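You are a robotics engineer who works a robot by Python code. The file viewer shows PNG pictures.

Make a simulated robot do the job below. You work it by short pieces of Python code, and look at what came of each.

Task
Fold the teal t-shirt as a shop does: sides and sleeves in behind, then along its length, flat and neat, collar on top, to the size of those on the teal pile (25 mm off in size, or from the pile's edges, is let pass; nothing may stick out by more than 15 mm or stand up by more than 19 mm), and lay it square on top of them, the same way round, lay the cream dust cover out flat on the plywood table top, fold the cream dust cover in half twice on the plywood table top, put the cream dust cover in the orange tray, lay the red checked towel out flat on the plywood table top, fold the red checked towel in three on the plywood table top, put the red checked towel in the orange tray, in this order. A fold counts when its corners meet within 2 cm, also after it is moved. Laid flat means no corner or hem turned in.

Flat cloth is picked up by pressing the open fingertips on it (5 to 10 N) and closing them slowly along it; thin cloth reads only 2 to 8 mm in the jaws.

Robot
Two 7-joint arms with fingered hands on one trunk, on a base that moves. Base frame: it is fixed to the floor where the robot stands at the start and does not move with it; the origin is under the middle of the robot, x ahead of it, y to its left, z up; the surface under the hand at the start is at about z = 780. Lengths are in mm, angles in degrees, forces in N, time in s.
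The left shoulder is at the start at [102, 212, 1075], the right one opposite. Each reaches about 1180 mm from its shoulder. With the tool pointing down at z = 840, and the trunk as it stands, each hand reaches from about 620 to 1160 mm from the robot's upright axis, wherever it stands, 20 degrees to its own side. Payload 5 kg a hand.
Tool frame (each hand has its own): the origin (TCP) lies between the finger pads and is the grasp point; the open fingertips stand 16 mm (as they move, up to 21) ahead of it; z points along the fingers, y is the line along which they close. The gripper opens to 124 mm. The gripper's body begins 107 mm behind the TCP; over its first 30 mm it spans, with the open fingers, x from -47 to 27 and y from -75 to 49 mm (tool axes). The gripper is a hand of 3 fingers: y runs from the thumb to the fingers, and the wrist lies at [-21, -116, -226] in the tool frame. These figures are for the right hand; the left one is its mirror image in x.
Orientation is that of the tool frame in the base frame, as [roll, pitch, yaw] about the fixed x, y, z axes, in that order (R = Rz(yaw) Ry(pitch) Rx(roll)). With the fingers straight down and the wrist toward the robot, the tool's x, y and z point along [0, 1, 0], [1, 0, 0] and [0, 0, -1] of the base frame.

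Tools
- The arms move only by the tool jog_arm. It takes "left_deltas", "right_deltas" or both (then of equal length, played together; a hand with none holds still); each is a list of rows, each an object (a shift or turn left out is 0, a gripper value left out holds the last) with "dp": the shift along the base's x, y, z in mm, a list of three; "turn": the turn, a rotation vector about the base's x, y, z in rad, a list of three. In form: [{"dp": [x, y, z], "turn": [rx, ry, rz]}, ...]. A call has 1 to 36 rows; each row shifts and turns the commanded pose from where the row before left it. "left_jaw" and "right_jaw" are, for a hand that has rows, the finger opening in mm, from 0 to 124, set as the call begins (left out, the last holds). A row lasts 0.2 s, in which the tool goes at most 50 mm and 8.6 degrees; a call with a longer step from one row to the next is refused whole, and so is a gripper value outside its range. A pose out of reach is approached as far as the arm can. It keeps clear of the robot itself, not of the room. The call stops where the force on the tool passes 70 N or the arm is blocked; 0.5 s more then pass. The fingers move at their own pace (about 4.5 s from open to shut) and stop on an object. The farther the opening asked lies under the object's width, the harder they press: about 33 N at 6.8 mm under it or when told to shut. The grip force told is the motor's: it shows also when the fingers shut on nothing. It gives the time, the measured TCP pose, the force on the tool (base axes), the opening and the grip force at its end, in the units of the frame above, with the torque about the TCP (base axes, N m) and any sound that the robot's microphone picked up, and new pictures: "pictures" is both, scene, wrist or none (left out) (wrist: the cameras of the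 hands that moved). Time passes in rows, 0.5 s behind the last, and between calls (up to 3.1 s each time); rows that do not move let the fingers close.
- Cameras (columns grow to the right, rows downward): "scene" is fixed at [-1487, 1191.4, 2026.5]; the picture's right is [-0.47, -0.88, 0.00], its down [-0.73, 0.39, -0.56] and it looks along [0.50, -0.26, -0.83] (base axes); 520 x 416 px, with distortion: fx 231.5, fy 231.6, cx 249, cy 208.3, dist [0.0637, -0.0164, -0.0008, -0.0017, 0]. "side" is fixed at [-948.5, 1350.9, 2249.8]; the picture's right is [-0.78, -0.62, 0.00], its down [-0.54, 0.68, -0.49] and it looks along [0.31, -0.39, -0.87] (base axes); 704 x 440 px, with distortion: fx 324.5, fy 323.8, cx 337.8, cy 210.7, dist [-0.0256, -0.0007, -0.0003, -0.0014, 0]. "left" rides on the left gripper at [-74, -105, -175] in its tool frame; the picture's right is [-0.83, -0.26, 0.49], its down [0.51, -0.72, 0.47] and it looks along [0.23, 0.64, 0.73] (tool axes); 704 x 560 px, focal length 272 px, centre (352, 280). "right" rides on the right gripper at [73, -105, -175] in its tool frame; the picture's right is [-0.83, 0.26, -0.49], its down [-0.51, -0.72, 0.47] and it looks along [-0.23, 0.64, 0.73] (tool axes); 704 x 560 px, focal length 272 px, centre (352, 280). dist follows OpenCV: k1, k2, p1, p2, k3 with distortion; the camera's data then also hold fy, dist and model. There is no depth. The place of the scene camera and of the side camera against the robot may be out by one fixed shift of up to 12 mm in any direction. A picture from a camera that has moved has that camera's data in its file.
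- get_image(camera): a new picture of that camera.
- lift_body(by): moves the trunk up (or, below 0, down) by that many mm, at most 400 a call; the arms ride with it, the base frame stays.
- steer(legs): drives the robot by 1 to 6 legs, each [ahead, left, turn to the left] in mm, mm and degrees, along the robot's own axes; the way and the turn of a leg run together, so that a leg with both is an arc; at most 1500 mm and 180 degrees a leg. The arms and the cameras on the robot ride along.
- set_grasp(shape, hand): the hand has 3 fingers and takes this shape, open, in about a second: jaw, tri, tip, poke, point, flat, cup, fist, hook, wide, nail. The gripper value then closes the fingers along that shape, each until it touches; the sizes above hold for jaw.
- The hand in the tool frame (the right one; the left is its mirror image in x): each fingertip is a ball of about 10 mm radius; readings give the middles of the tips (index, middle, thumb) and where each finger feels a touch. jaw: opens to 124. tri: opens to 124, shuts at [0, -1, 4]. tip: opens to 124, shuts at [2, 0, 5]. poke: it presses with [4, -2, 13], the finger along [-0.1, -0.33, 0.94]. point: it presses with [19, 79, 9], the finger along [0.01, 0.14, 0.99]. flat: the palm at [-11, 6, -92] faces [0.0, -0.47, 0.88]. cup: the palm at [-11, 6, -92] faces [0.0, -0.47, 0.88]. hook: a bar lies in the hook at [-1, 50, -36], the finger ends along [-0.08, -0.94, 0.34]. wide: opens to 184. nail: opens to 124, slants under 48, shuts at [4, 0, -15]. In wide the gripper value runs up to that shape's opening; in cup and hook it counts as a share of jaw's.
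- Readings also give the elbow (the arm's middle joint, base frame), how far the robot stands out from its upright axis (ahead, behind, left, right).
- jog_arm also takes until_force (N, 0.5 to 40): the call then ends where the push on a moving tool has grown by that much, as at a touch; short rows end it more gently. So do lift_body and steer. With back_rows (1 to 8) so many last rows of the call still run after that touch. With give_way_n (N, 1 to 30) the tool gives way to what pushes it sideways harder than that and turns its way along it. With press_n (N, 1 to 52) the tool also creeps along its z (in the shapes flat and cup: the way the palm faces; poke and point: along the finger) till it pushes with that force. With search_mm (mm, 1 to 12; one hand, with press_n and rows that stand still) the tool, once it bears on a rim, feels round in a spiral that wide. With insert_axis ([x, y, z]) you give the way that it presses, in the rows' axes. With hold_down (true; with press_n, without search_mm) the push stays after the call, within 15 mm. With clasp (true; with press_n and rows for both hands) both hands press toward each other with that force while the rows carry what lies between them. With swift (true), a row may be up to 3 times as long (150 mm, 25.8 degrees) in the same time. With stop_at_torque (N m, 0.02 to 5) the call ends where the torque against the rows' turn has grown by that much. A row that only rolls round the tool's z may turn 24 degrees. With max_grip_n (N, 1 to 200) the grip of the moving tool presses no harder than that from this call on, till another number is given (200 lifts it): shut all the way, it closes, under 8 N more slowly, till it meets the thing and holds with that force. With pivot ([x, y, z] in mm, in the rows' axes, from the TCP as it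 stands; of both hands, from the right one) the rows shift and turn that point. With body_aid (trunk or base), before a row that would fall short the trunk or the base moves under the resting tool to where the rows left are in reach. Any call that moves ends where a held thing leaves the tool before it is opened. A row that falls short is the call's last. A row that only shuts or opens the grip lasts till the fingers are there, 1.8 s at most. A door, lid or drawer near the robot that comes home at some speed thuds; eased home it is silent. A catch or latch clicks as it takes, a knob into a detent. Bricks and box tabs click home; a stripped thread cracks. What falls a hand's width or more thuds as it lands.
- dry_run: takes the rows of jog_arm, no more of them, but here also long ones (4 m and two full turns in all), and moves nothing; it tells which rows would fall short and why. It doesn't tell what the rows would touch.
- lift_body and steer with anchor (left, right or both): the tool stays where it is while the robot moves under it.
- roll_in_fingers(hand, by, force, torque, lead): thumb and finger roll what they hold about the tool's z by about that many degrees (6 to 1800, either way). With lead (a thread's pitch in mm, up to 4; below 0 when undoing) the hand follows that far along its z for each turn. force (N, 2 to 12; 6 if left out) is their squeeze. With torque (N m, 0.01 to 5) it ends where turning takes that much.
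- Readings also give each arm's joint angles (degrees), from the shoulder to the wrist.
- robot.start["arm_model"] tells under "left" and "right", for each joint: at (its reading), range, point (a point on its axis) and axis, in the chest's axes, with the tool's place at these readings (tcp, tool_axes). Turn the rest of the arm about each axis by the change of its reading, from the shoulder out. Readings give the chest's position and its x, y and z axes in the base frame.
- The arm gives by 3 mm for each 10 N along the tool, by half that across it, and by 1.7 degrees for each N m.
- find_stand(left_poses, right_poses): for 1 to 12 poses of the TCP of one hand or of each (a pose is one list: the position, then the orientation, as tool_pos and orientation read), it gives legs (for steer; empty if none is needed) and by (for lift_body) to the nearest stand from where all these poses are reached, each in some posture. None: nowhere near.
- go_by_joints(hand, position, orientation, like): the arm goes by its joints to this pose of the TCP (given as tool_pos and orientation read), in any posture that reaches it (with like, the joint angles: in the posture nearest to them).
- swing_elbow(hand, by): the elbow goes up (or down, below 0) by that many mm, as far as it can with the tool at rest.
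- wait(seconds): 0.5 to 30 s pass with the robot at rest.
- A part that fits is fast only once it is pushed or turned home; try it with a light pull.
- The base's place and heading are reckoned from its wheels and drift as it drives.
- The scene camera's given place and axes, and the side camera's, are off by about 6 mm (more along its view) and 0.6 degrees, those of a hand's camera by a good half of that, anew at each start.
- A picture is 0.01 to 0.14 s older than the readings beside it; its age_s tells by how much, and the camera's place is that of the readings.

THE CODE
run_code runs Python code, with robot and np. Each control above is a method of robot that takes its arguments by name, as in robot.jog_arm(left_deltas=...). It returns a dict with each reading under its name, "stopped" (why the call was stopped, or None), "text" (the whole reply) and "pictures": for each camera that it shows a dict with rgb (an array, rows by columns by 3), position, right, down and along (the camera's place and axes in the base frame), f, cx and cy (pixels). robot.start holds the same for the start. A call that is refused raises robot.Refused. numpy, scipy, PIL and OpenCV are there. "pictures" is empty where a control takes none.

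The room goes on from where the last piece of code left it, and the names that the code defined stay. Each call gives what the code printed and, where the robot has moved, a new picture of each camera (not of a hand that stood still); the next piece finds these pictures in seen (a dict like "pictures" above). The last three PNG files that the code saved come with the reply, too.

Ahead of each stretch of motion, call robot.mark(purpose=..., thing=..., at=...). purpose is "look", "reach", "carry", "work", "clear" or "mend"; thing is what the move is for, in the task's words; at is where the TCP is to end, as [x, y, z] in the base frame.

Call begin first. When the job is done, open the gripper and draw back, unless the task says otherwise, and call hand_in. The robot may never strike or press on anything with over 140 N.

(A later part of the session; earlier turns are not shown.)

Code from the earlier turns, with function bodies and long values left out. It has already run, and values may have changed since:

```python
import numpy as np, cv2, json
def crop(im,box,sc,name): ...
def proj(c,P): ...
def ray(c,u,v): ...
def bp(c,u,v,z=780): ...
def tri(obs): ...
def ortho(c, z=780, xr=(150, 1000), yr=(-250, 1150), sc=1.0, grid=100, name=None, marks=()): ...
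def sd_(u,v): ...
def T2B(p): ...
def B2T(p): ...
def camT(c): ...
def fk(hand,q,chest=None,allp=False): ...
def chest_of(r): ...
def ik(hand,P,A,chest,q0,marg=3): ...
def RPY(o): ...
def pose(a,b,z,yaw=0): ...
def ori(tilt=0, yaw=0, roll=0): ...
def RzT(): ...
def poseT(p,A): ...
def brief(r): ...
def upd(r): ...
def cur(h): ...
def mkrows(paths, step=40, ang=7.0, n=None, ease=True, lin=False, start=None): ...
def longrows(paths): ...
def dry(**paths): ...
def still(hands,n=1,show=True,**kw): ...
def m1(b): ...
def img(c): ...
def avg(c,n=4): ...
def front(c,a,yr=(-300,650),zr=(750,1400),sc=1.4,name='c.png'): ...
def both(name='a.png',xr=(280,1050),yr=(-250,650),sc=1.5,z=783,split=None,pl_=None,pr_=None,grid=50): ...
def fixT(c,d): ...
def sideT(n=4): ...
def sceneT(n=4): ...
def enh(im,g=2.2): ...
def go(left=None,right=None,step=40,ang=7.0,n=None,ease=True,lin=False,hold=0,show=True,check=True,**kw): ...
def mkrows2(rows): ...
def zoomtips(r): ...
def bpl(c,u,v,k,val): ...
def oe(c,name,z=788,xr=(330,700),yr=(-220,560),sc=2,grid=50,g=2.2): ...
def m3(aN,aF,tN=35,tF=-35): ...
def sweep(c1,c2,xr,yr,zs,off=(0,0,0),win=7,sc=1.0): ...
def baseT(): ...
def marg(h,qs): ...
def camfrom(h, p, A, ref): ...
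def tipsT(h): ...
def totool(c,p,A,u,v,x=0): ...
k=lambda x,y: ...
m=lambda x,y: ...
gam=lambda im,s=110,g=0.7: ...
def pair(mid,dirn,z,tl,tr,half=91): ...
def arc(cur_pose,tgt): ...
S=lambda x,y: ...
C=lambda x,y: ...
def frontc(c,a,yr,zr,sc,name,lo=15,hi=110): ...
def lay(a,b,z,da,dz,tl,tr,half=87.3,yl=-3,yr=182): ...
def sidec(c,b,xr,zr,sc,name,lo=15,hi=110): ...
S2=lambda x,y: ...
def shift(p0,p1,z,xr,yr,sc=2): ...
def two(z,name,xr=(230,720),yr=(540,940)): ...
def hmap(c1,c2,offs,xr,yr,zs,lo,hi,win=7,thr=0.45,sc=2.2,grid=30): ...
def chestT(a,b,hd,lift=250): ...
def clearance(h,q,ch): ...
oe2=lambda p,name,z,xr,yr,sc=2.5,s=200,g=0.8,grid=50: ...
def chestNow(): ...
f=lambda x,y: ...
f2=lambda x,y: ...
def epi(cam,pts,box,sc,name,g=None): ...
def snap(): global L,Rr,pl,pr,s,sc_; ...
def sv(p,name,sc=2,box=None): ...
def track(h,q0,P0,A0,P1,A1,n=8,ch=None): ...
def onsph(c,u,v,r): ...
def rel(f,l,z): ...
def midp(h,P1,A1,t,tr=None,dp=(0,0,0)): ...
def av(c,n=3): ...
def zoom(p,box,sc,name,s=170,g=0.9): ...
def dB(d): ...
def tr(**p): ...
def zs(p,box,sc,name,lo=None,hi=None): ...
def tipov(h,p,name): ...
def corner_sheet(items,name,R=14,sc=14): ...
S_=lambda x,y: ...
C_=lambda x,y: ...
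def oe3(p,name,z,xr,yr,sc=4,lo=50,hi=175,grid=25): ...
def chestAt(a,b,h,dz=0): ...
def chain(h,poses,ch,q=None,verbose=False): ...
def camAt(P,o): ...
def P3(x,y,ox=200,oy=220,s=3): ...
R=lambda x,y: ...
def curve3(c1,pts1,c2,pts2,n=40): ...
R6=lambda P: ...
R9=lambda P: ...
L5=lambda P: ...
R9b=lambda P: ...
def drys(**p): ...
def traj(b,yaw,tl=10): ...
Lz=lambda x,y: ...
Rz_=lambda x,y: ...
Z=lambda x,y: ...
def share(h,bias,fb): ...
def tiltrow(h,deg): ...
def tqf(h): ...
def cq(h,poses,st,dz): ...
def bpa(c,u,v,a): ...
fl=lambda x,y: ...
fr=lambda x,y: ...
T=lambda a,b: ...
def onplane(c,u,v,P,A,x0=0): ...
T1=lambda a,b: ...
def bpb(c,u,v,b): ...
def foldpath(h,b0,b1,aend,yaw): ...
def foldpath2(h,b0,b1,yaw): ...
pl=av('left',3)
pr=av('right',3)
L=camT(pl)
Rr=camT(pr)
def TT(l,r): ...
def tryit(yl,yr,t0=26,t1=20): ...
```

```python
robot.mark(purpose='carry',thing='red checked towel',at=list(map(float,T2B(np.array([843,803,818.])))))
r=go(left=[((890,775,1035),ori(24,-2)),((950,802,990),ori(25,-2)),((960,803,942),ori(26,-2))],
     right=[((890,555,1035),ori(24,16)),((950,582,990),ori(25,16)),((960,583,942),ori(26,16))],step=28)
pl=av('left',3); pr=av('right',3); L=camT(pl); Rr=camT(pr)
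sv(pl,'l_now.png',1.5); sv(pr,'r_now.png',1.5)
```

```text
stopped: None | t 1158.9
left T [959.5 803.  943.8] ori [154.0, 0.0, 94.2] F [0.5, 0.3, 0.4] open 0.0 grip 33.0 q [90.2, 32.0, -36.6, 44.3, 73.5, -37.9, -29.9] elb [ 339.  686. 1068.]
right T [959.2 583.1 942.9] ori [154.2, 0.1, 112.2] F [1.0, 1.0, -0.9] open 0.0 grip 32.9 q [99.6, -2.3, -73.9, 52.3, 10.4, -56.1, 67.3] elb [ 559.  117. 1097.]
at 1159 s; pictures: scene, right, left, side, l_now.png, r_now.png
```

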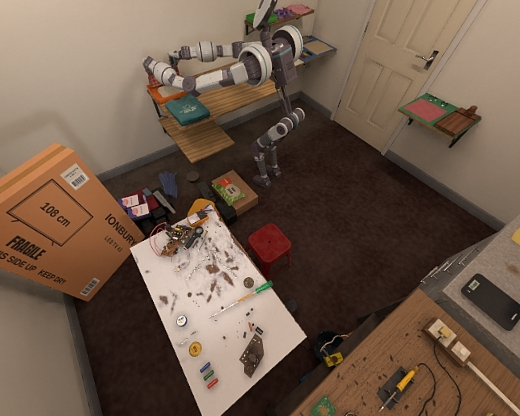

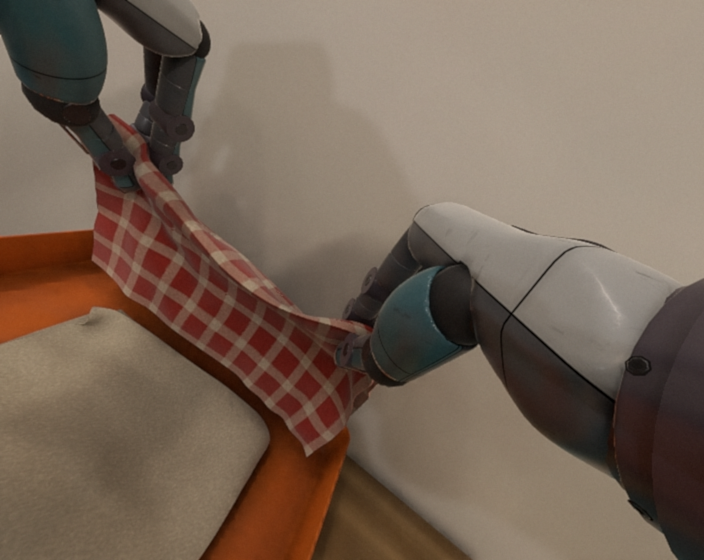

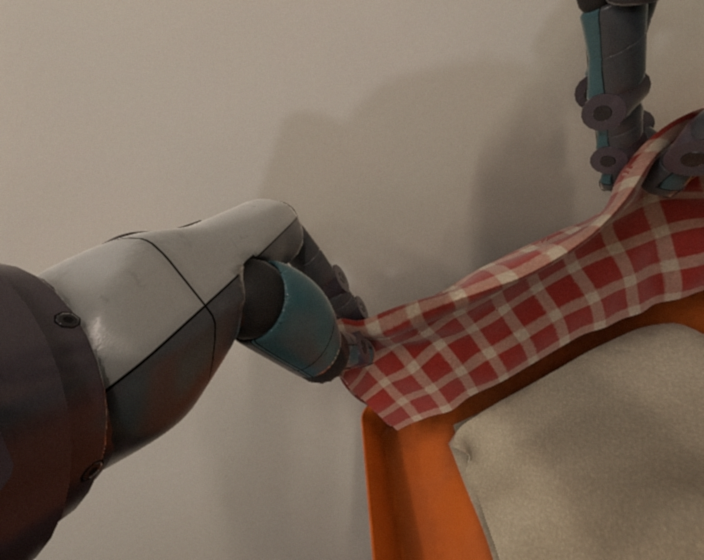

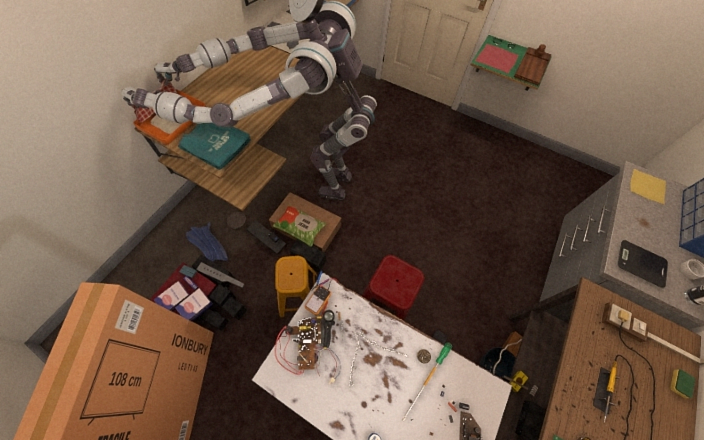

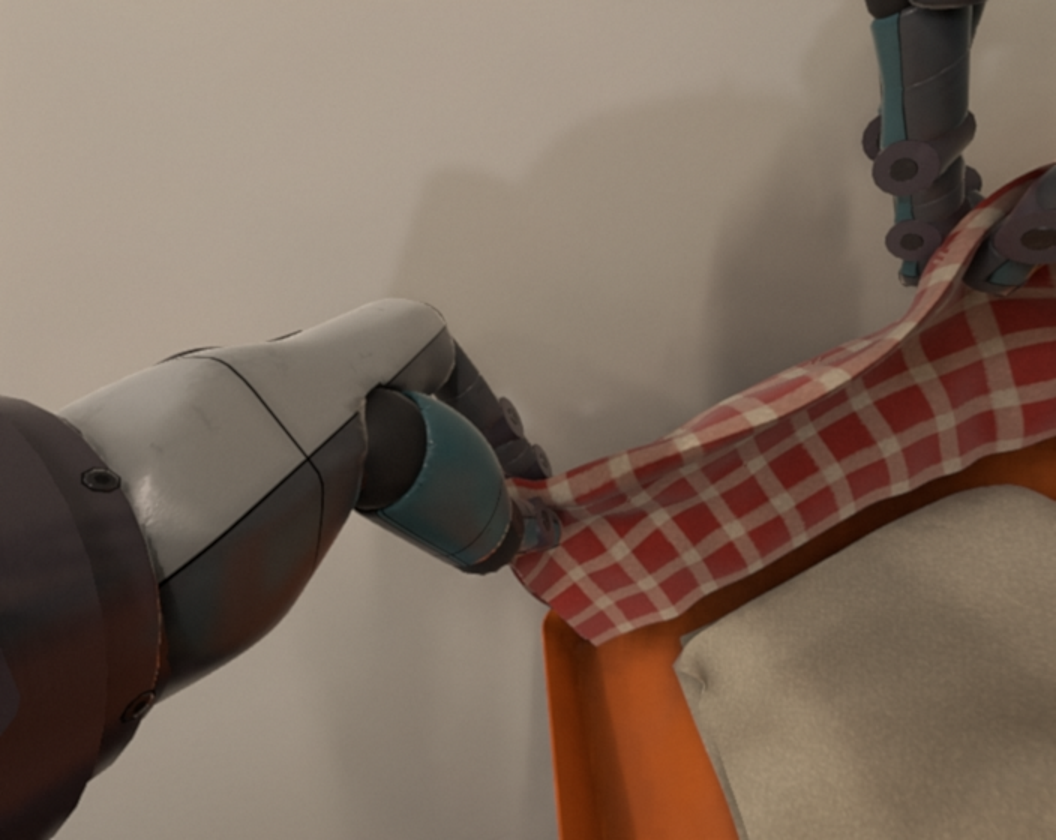

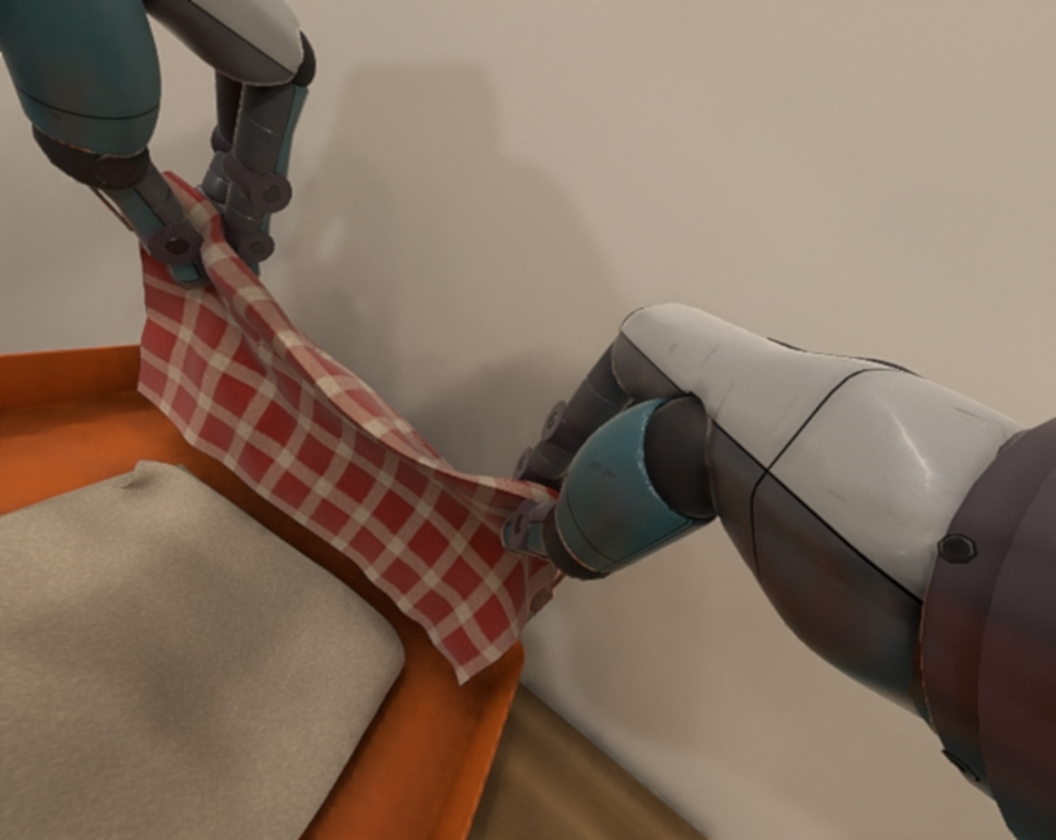

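```python
r=go(left=[((955,803,922),ori(26,-2)),((930,803,896),ori(25,-2)),((890,803,857),ori(23,-2)),((846,803,820),ori(20,-2))],
     right=[((955,583,922),ori(26,16)),((930,583,896),ori(25,16)),((890,583,857),ori(23,16)),((846,583,820),ori(20,16))],step=14)
pl=av('left',3); pr=av('right',3); L=camT(pl); Rr=camT(pr)
sv(pl,'l_now.png',1.5); sv(pr,'r_now.png',1.5)
```

```text
stopped: None | t 1162.8
left T [845.9 802.5 818.8] ori [159.9, -0.2, 94.2] F [0.8, 0.6, 0.0] open 0.0 grip 33.1 q [74.0, 42.2, -37.4, 62.3, 70.3, -36.0, -19.8] elb [ 229.  730. 1001.]
right T [846.2 582.7 819.4] ori [159.9, -0.2, 112.5] F [1.0, 0.7, -0.4] open 0.0 grip 33.3 q [89.6, 0.3, -76.9, 64.9, 5.9, -64.2, 73.5] elb [ 536.   90. 1018.]
at 1163 s; pictures: scene, right, left, side, l_now.png, r_now.png
```

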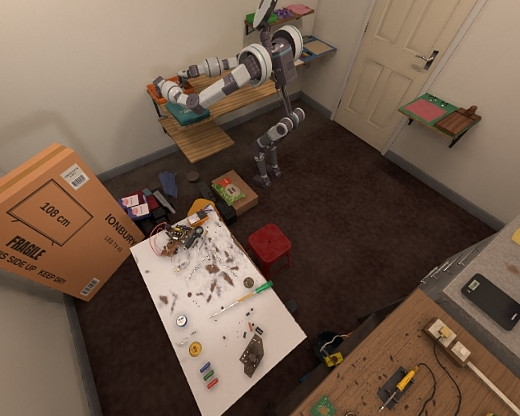

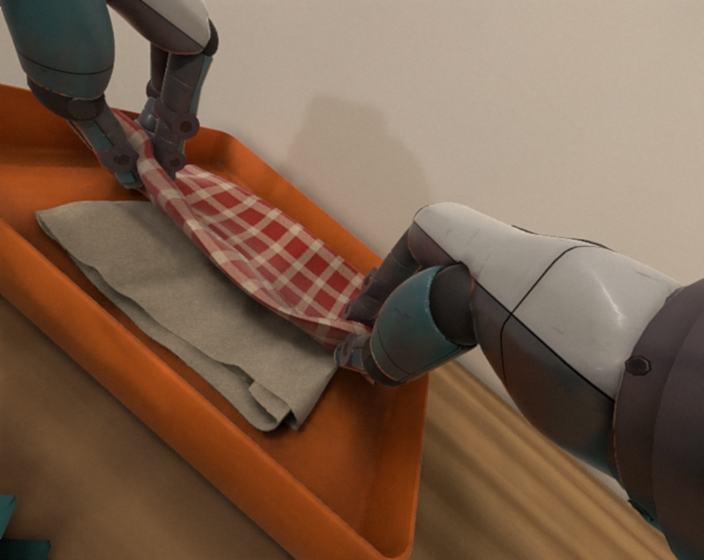

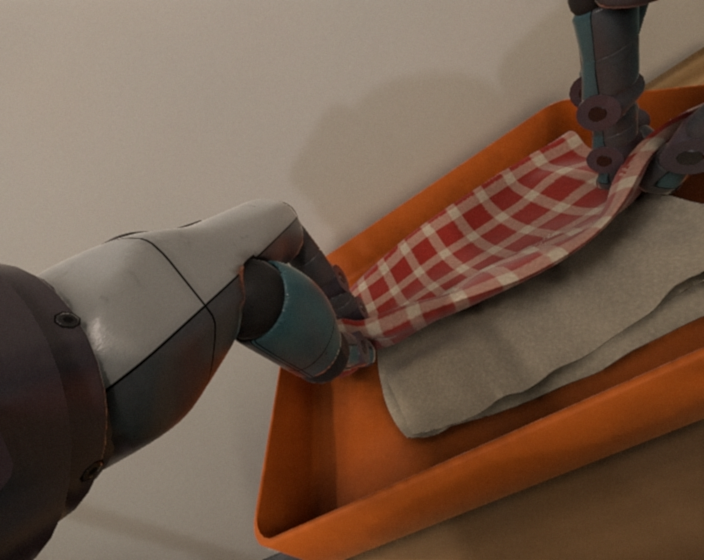

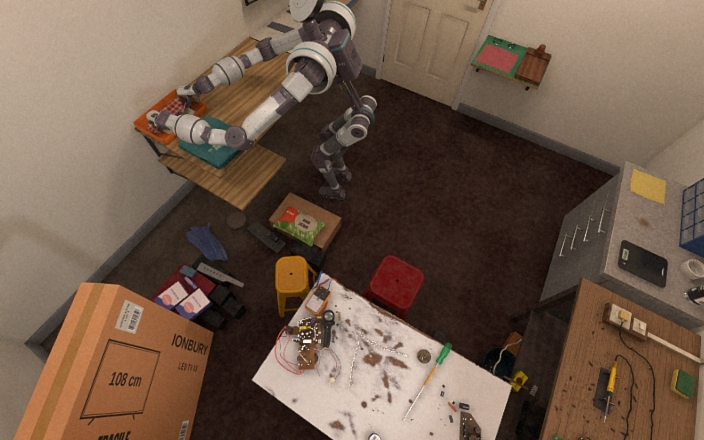

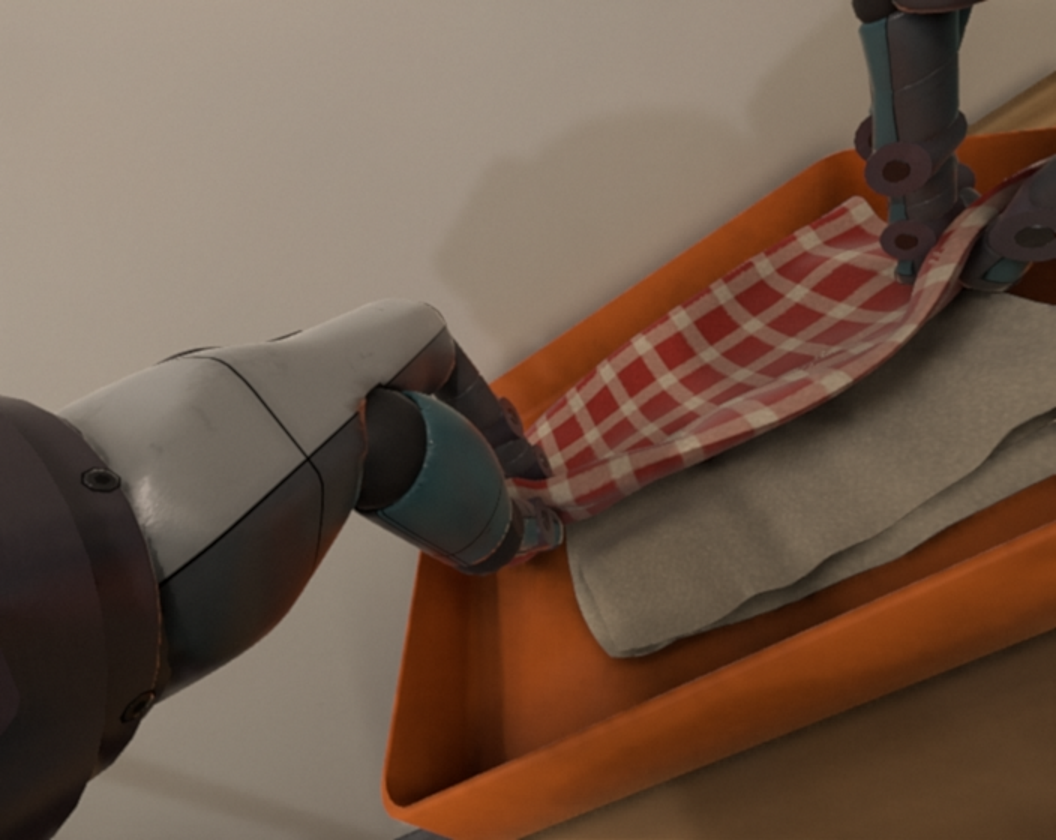

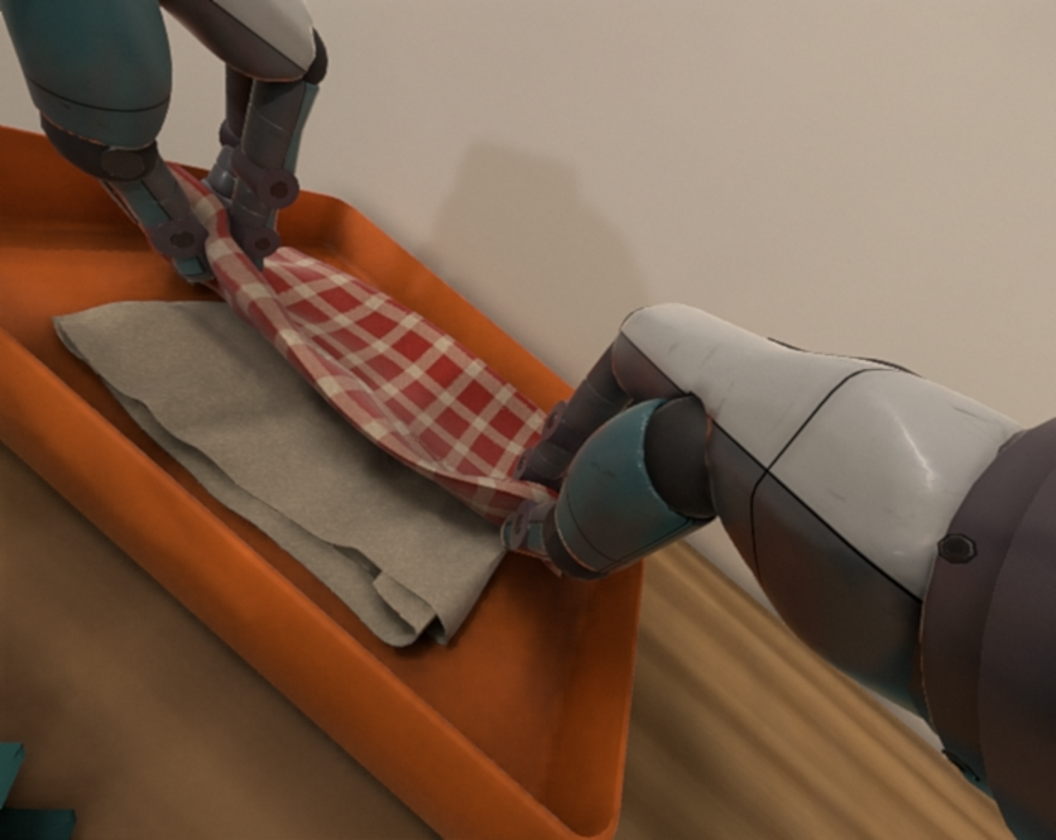

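```python
oe3(pl,'tl.png',802,(720,1020),(510,870),2.8,30,190,25)
oe3(pr,'tr.png',802,(720,1020),(510,870),2.8,30,190,25)
zs(pl,(340,110,660,360),3.6,'zl.png',20,200)
for l,r in [((752,266),(443,345)),((678,316),(380,302)),((715,292),(411,322))]:
    print(T(l,r))
```

```text
(array([839.60223259, 664.06804482, 865.08922635]), [array([2.4, 3.8]), array([ 2.3, -2.9])])
(array([834.99770643, 697.21705436, 865.4738905 ]), [array([3.4, 5.1]), array([ 3.2, -4.2])])
(array([836.45948764, 681.02621453, 865.74352327]), [array([2.5, 4. ]), array([ 2.5, -3.2])])
at 1163 s; pictures: tl.png, tr.png, zl.png
```

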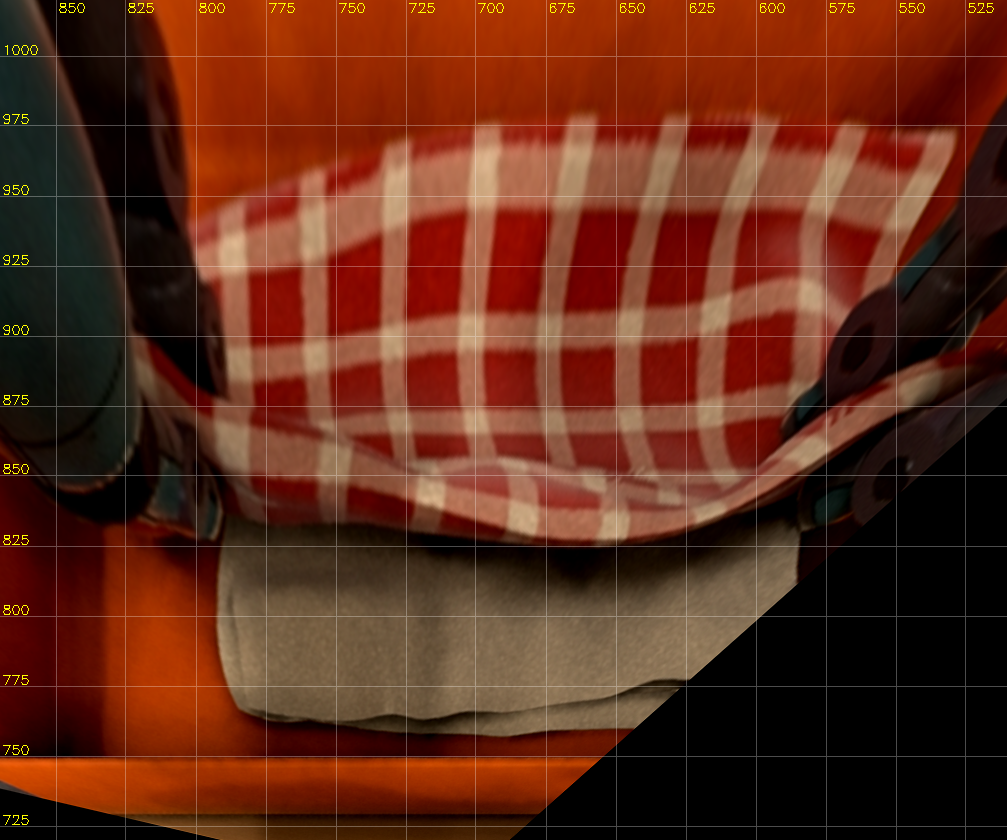

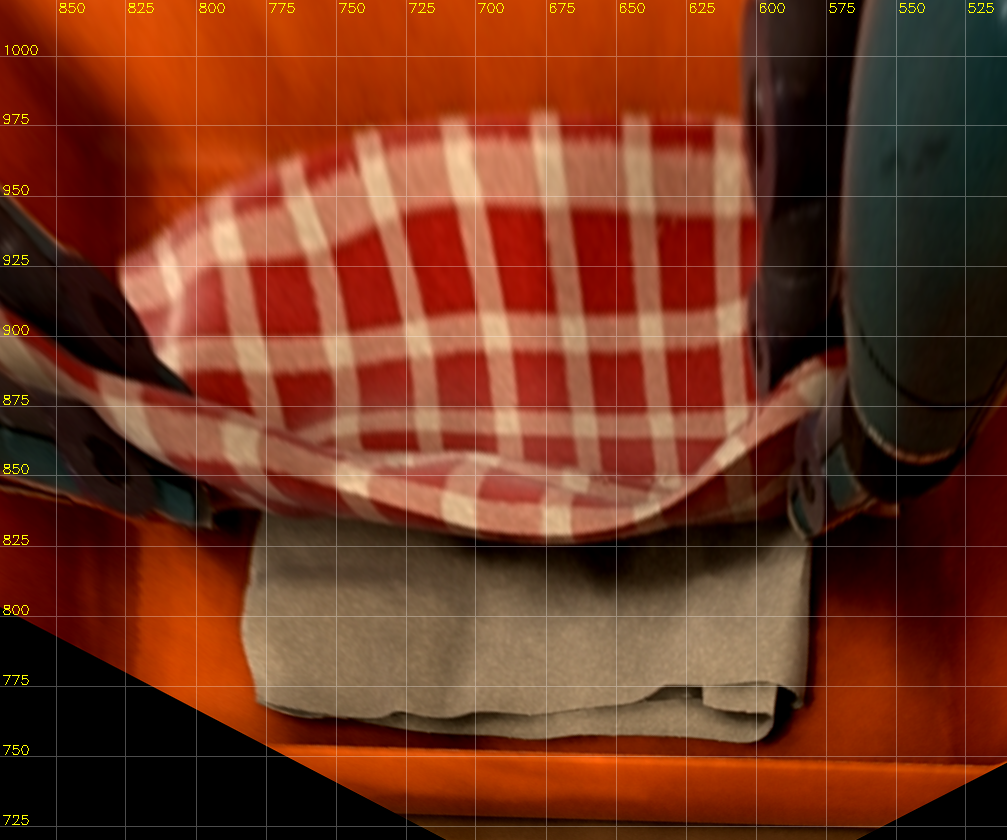

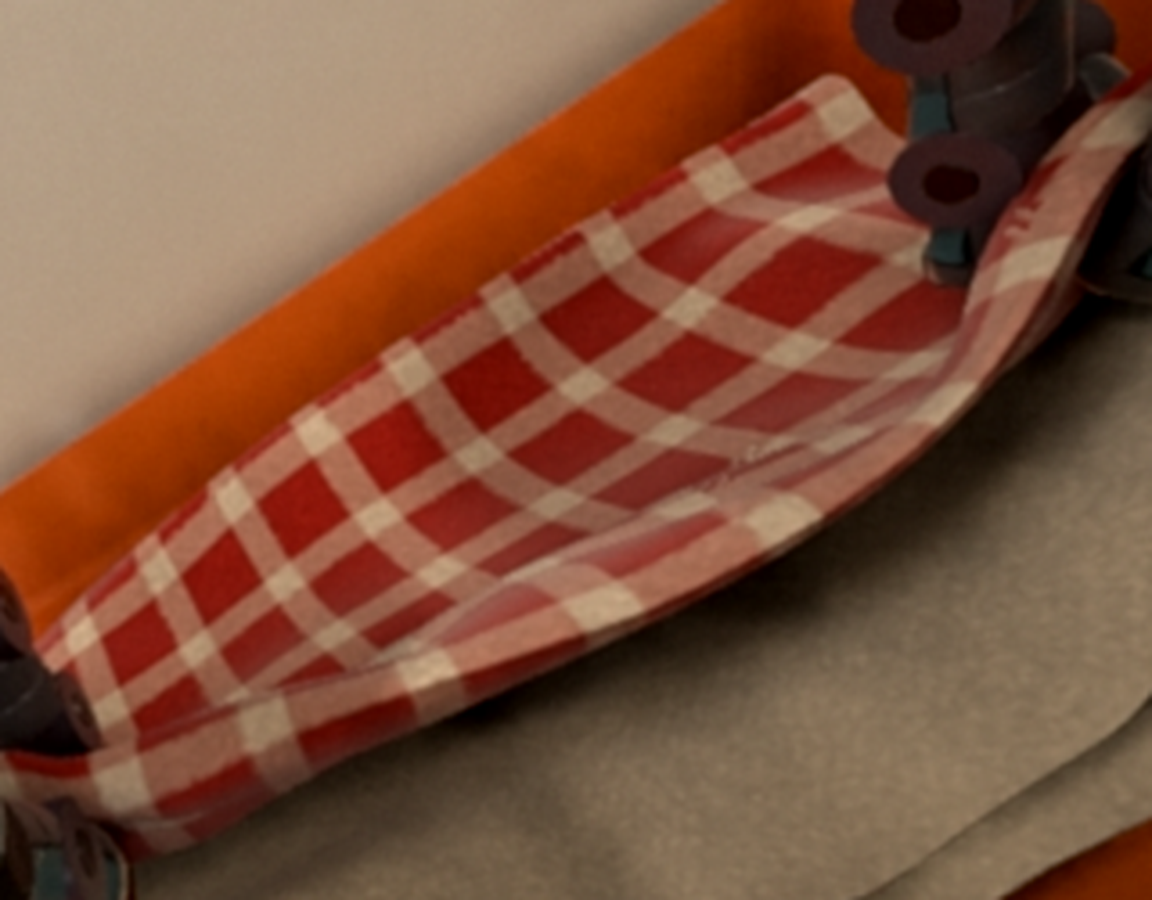

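```python
print(L['position'],Rr['position'])
def TO(l,r,z=802,sc=2.8,a1=1020,b1=870):
    Pl=np.array([a1-l[1]/sc,b1-l[0]/sc,z]); Pr=np.array([a1-r[1]/sc,b1-r[0]/sc,z])
    ul=proj(L,Pl); ur=proj(Rr,Pr)
    P,e=tri([(L,ul[0]-2,ul[1]),(Rr,ur[0],ur[1])]); return np.round(P,1),np.round(e[0],1)
for name,pairs in {'edge':[((235,203),(218,198)),((315,170),(290,160)),((400,140),(367,132)),((488,124),(456,119)),((583,116),(545,111)),((677,116),(637,116)),((765,118),(727,120))],
  'band1':[((235,245),(228,243)),((315,218),(302,210)),((397,195),(378,185)),((486,175),(463,168)),((578,172),(548,170)),((668,172),(638,175)),((750,175),(728,178))],
  'band2':[((236,365),(250,358)),((315,352),(335,348)),((393,340),(412,340)),((472,330),(493,330)),((550,330),(572,333)),((628,327),(650,330)),((715,315),(733,318))],
  'band3':[((398,428),(428,428)),((475,422),(507,422)),((553,420),(583,423)),((633,417),(660,424)),((712,412),(738,417))]}.items():
    print(name)
    for l,r in pairs: print('  ',TO(l,r))
```

```text
[684.51390151 734.31992935 947.1       ] [672.3990588  609.09309282 947.8       ]
edge
   (array([940.9, 786.6, 806.7]), array([0.1, 0.2]))
   (array([947.7, 758.3, 809.5]), array([-0. , -0.1]))
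   (array([950.8, 729.4, 812.9]), array([0.1, 0.1]))
   (array([955.8, 700.1, 812.8]), array([0.2, 0.3]))
   (array([953.8, 669.6, 815. ]), array([0.2, 0.3]))
   (array([951.7, 639.5, 815.6]), array([0.4, 0.7]))
   (array([952.5, 610.3, 814.8]), array([0.4, 0.8]))
band1
   (array([932.3, 787.8, 803. ]), array([0.2, 0.3]))
   (array([939.3, 759. , 805. ]), array([-0., -0.]))
   (array([942.9, 730.1, 807.5]), array([-0.1, -0.1]))
   (array([945.5, 699.8, 809.5]), array([0.1, 0.1]))
   (array([940.3, 669.9, 812.2]), array([0.3, 0.5]))
   (array([939.8, 640. , 812.1]), array([0.5, 0.8]))
   (array([944.5, 610. , 809.1]), array([0.5, 0.8]))
band2
   (array([905.1, 791.1, 792.9]), array([-0.2, -0.4]))
   (array([912.6, 761.1, 790.8]), array([-0.1, -0.1]))
   (array([914.8, 730.9, 791.9]), array([0.2, 0.3]))
   (array([919.8, 700.4, 791.1]), array([0.2, 0.2]))
   (array([919.7, 670.2, 790.8]), array([0.3, 0.5]))
   (array([920.8, 640.1, 790.9]), array([0.3, 0.5]))
   (array([922.4, 608.2, 792.8]), array([0.3, 0.6]))
band3
   (array([887.9, 728.6, 786.6]), array([0.1, 0.1]))
   (array([891.3, 697.8, 785.8]), array([0.1, 0.1]))
   (array([889.8, 667.3, 787. ]), array([0.3, 0.4]))
   (array([888.5, 636.8, 788.4]), array([0.6, 0.9]))
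   (array([890. , 606.2, 789. ]), array([0.5, 0.7]))
at 1163 s; pictures: none, as the robot has not moved
```

```python
robot.mark(purpose='carry',thing='red checked towel',at=list(map(float,T2B(np.array([828,803,824.])))))
r=go(left=[((828,803,826),ori(19,-2))],right=[((828,583,826),ori(19,16))],step=6)
pl=av('left',3); pr=av('right',3); L=camT(pl); Rr=camT(pr)
oe3(pl,'tl.png',802,(720,1020),(510,870),2.8,30,190,25)
oe3(pr,'tr.png',802,(720,1020),(510,870),2.8,30,190,25)
zs(pl,(340,110,660,360),3.6,'zl.png',20,200)
```

```text
stopped: None | t 1164.4
left T [828.1 803.1 826.1] ori [161.2, 0.1, 94.8] F [0.7, 0.7, -0.3] open 0.0 grip 32.9 q [72.9, 44.5, -37.3, 66.2, 68.3, -37.6, -15.4] elb [ 212.  741. 1004.]
right T [827.9 583.9 826.4] ori [160.8, 0.0, 112.4] F [1.0, 0.7, -0.7] open 0.0 grip 32.8 q [89.9, 0.8, -77.3, 68.0, 7.1, -67.2, 73.7] elb [ 538.   87. 1019.]
at 1165 s; pictures: scene, right, left, side, tl.png, tr.png, zl.png
```

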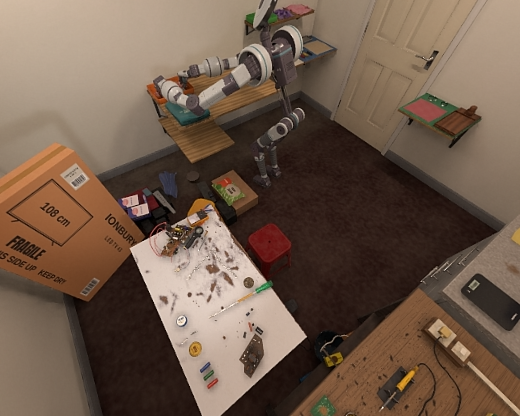

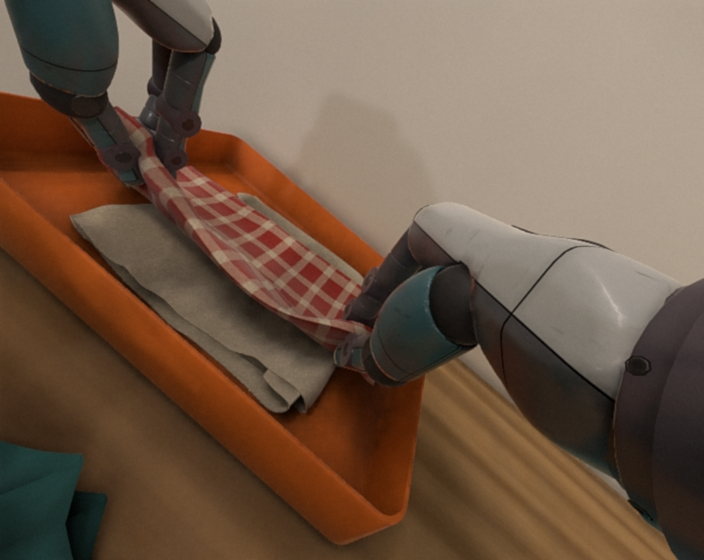

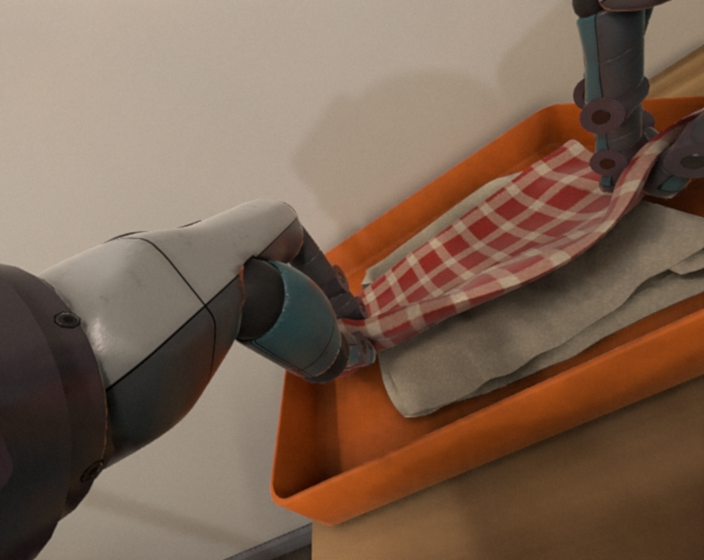

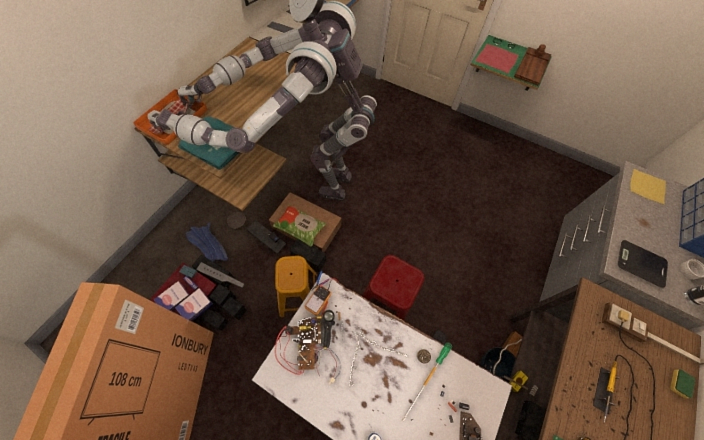

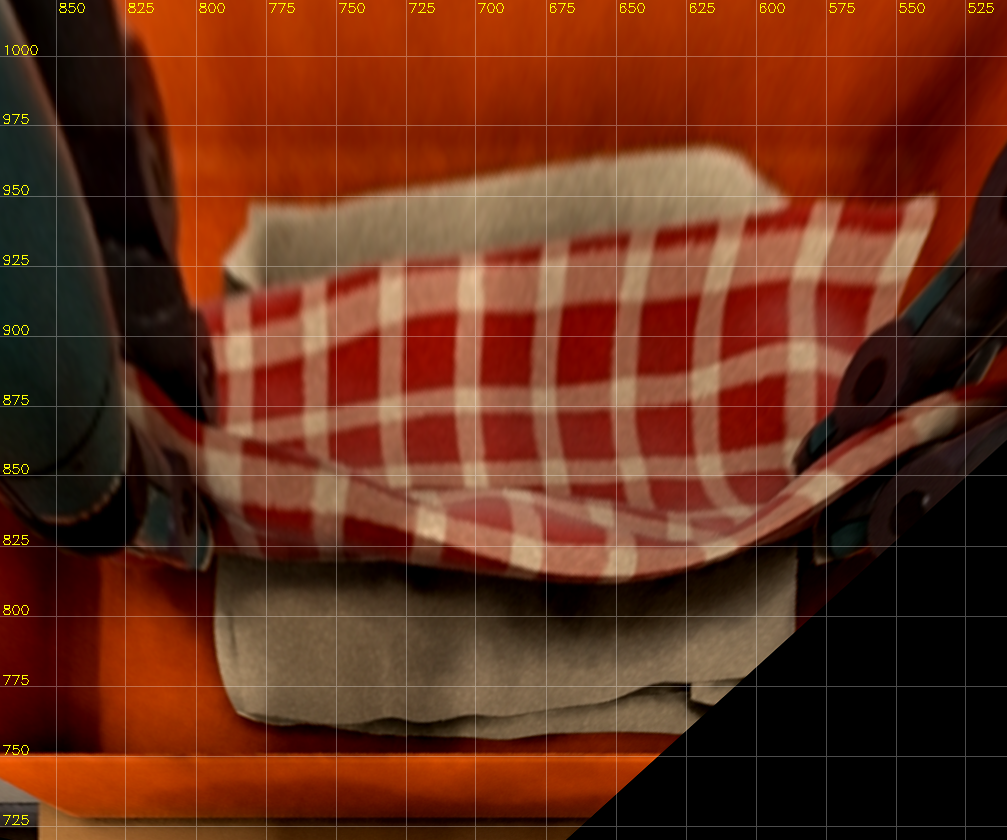

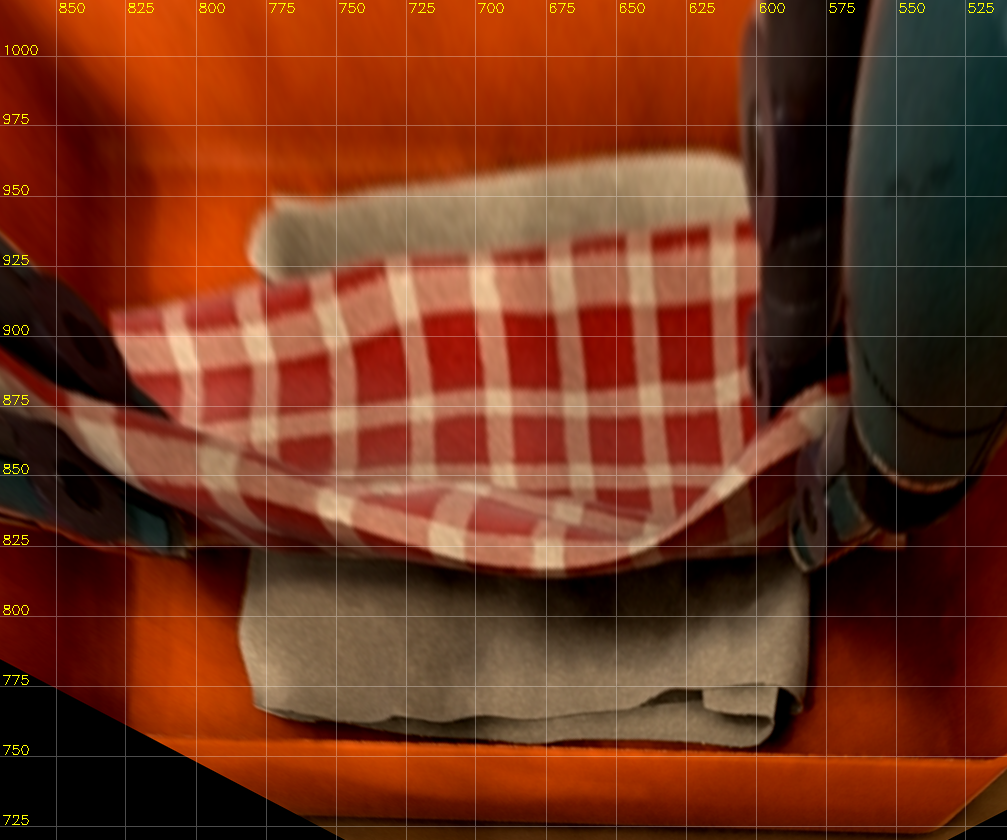

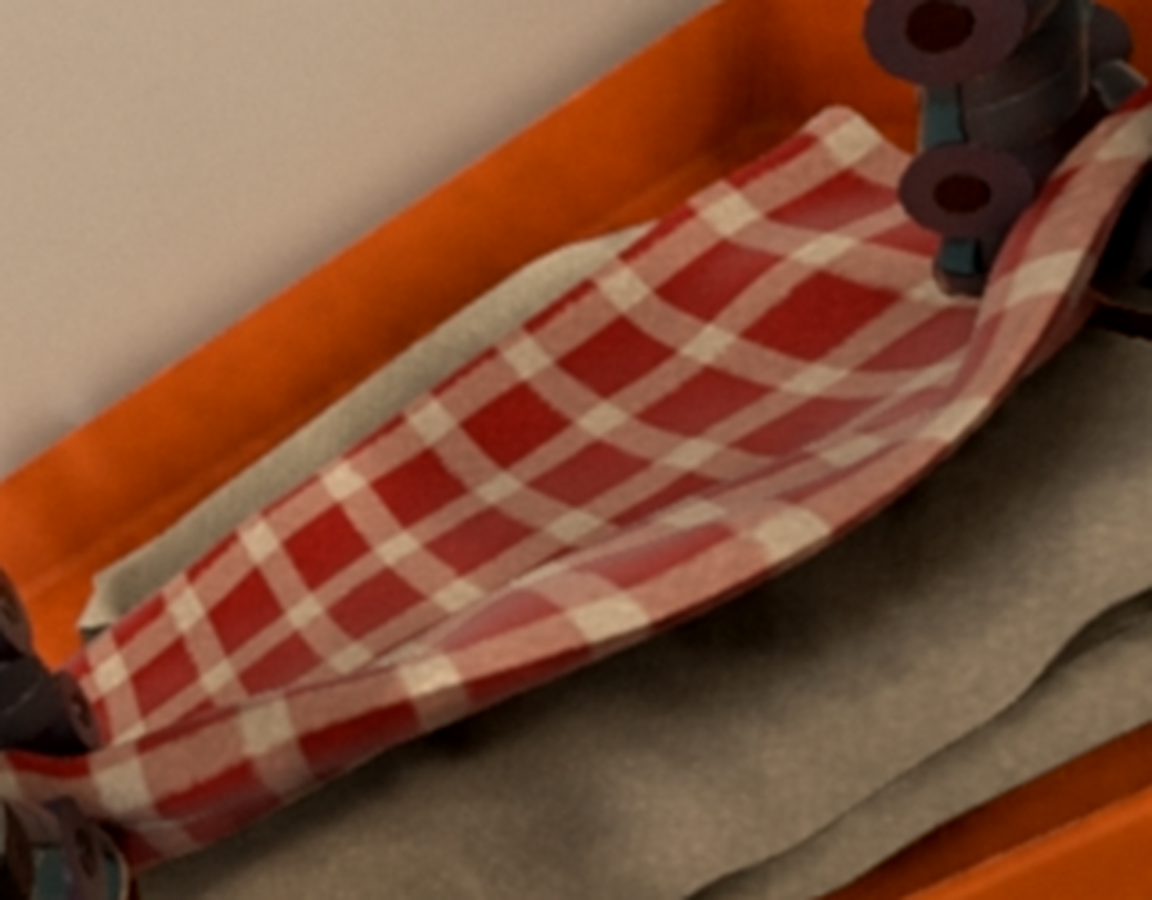

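```python
robot.mark(purpose='mend',thing='red checked towel',at=list(map(float,T2B(np.array([968,803,940.])))))
r=go(left=[((862,803,880),ori(22,-2)),((920,803,938),ori(25,-2)),((968,803,942),ori(27,-2))],
     right=[((862,583,880),ori(22,16)),((920,583,938),ori(25,16)),((968,583,942),ori(27,16))],step=20)
pl=av('left',3); pr=av('right',3); L=camT(pl); Rr=camT(pr)
zs(pl,(330,230,704,520),3,'zl.png',20,200)
zs(pr,(40,150,400,490),3,'zr.png',20,200)
```

```text
stopped: None | t 1167.4
left T [967.2 802.8 941.7] ori [153.1, -0.2, 94.0] F [0.5, 0.1, -0.3] open 0.0 grip 33.1 q [90.5, 30.5, -34.8, 41.8, 73.9, -37.3, -33.1] elb [ 348.  678. 1068.]
right T [967.5 583.  942.2] ori [153.2, 0.1, 111.9] F [0.7, 1.0, -1.0] open 0.0 grip 32.7 q [100.6, -2.6, -75.9, 50.5, 10.7, -54.5, 69.1] elb [ 561.  120. 1104.]
at 1168 s; pictures: scene, right, left, side, zl.png, zr.png
```

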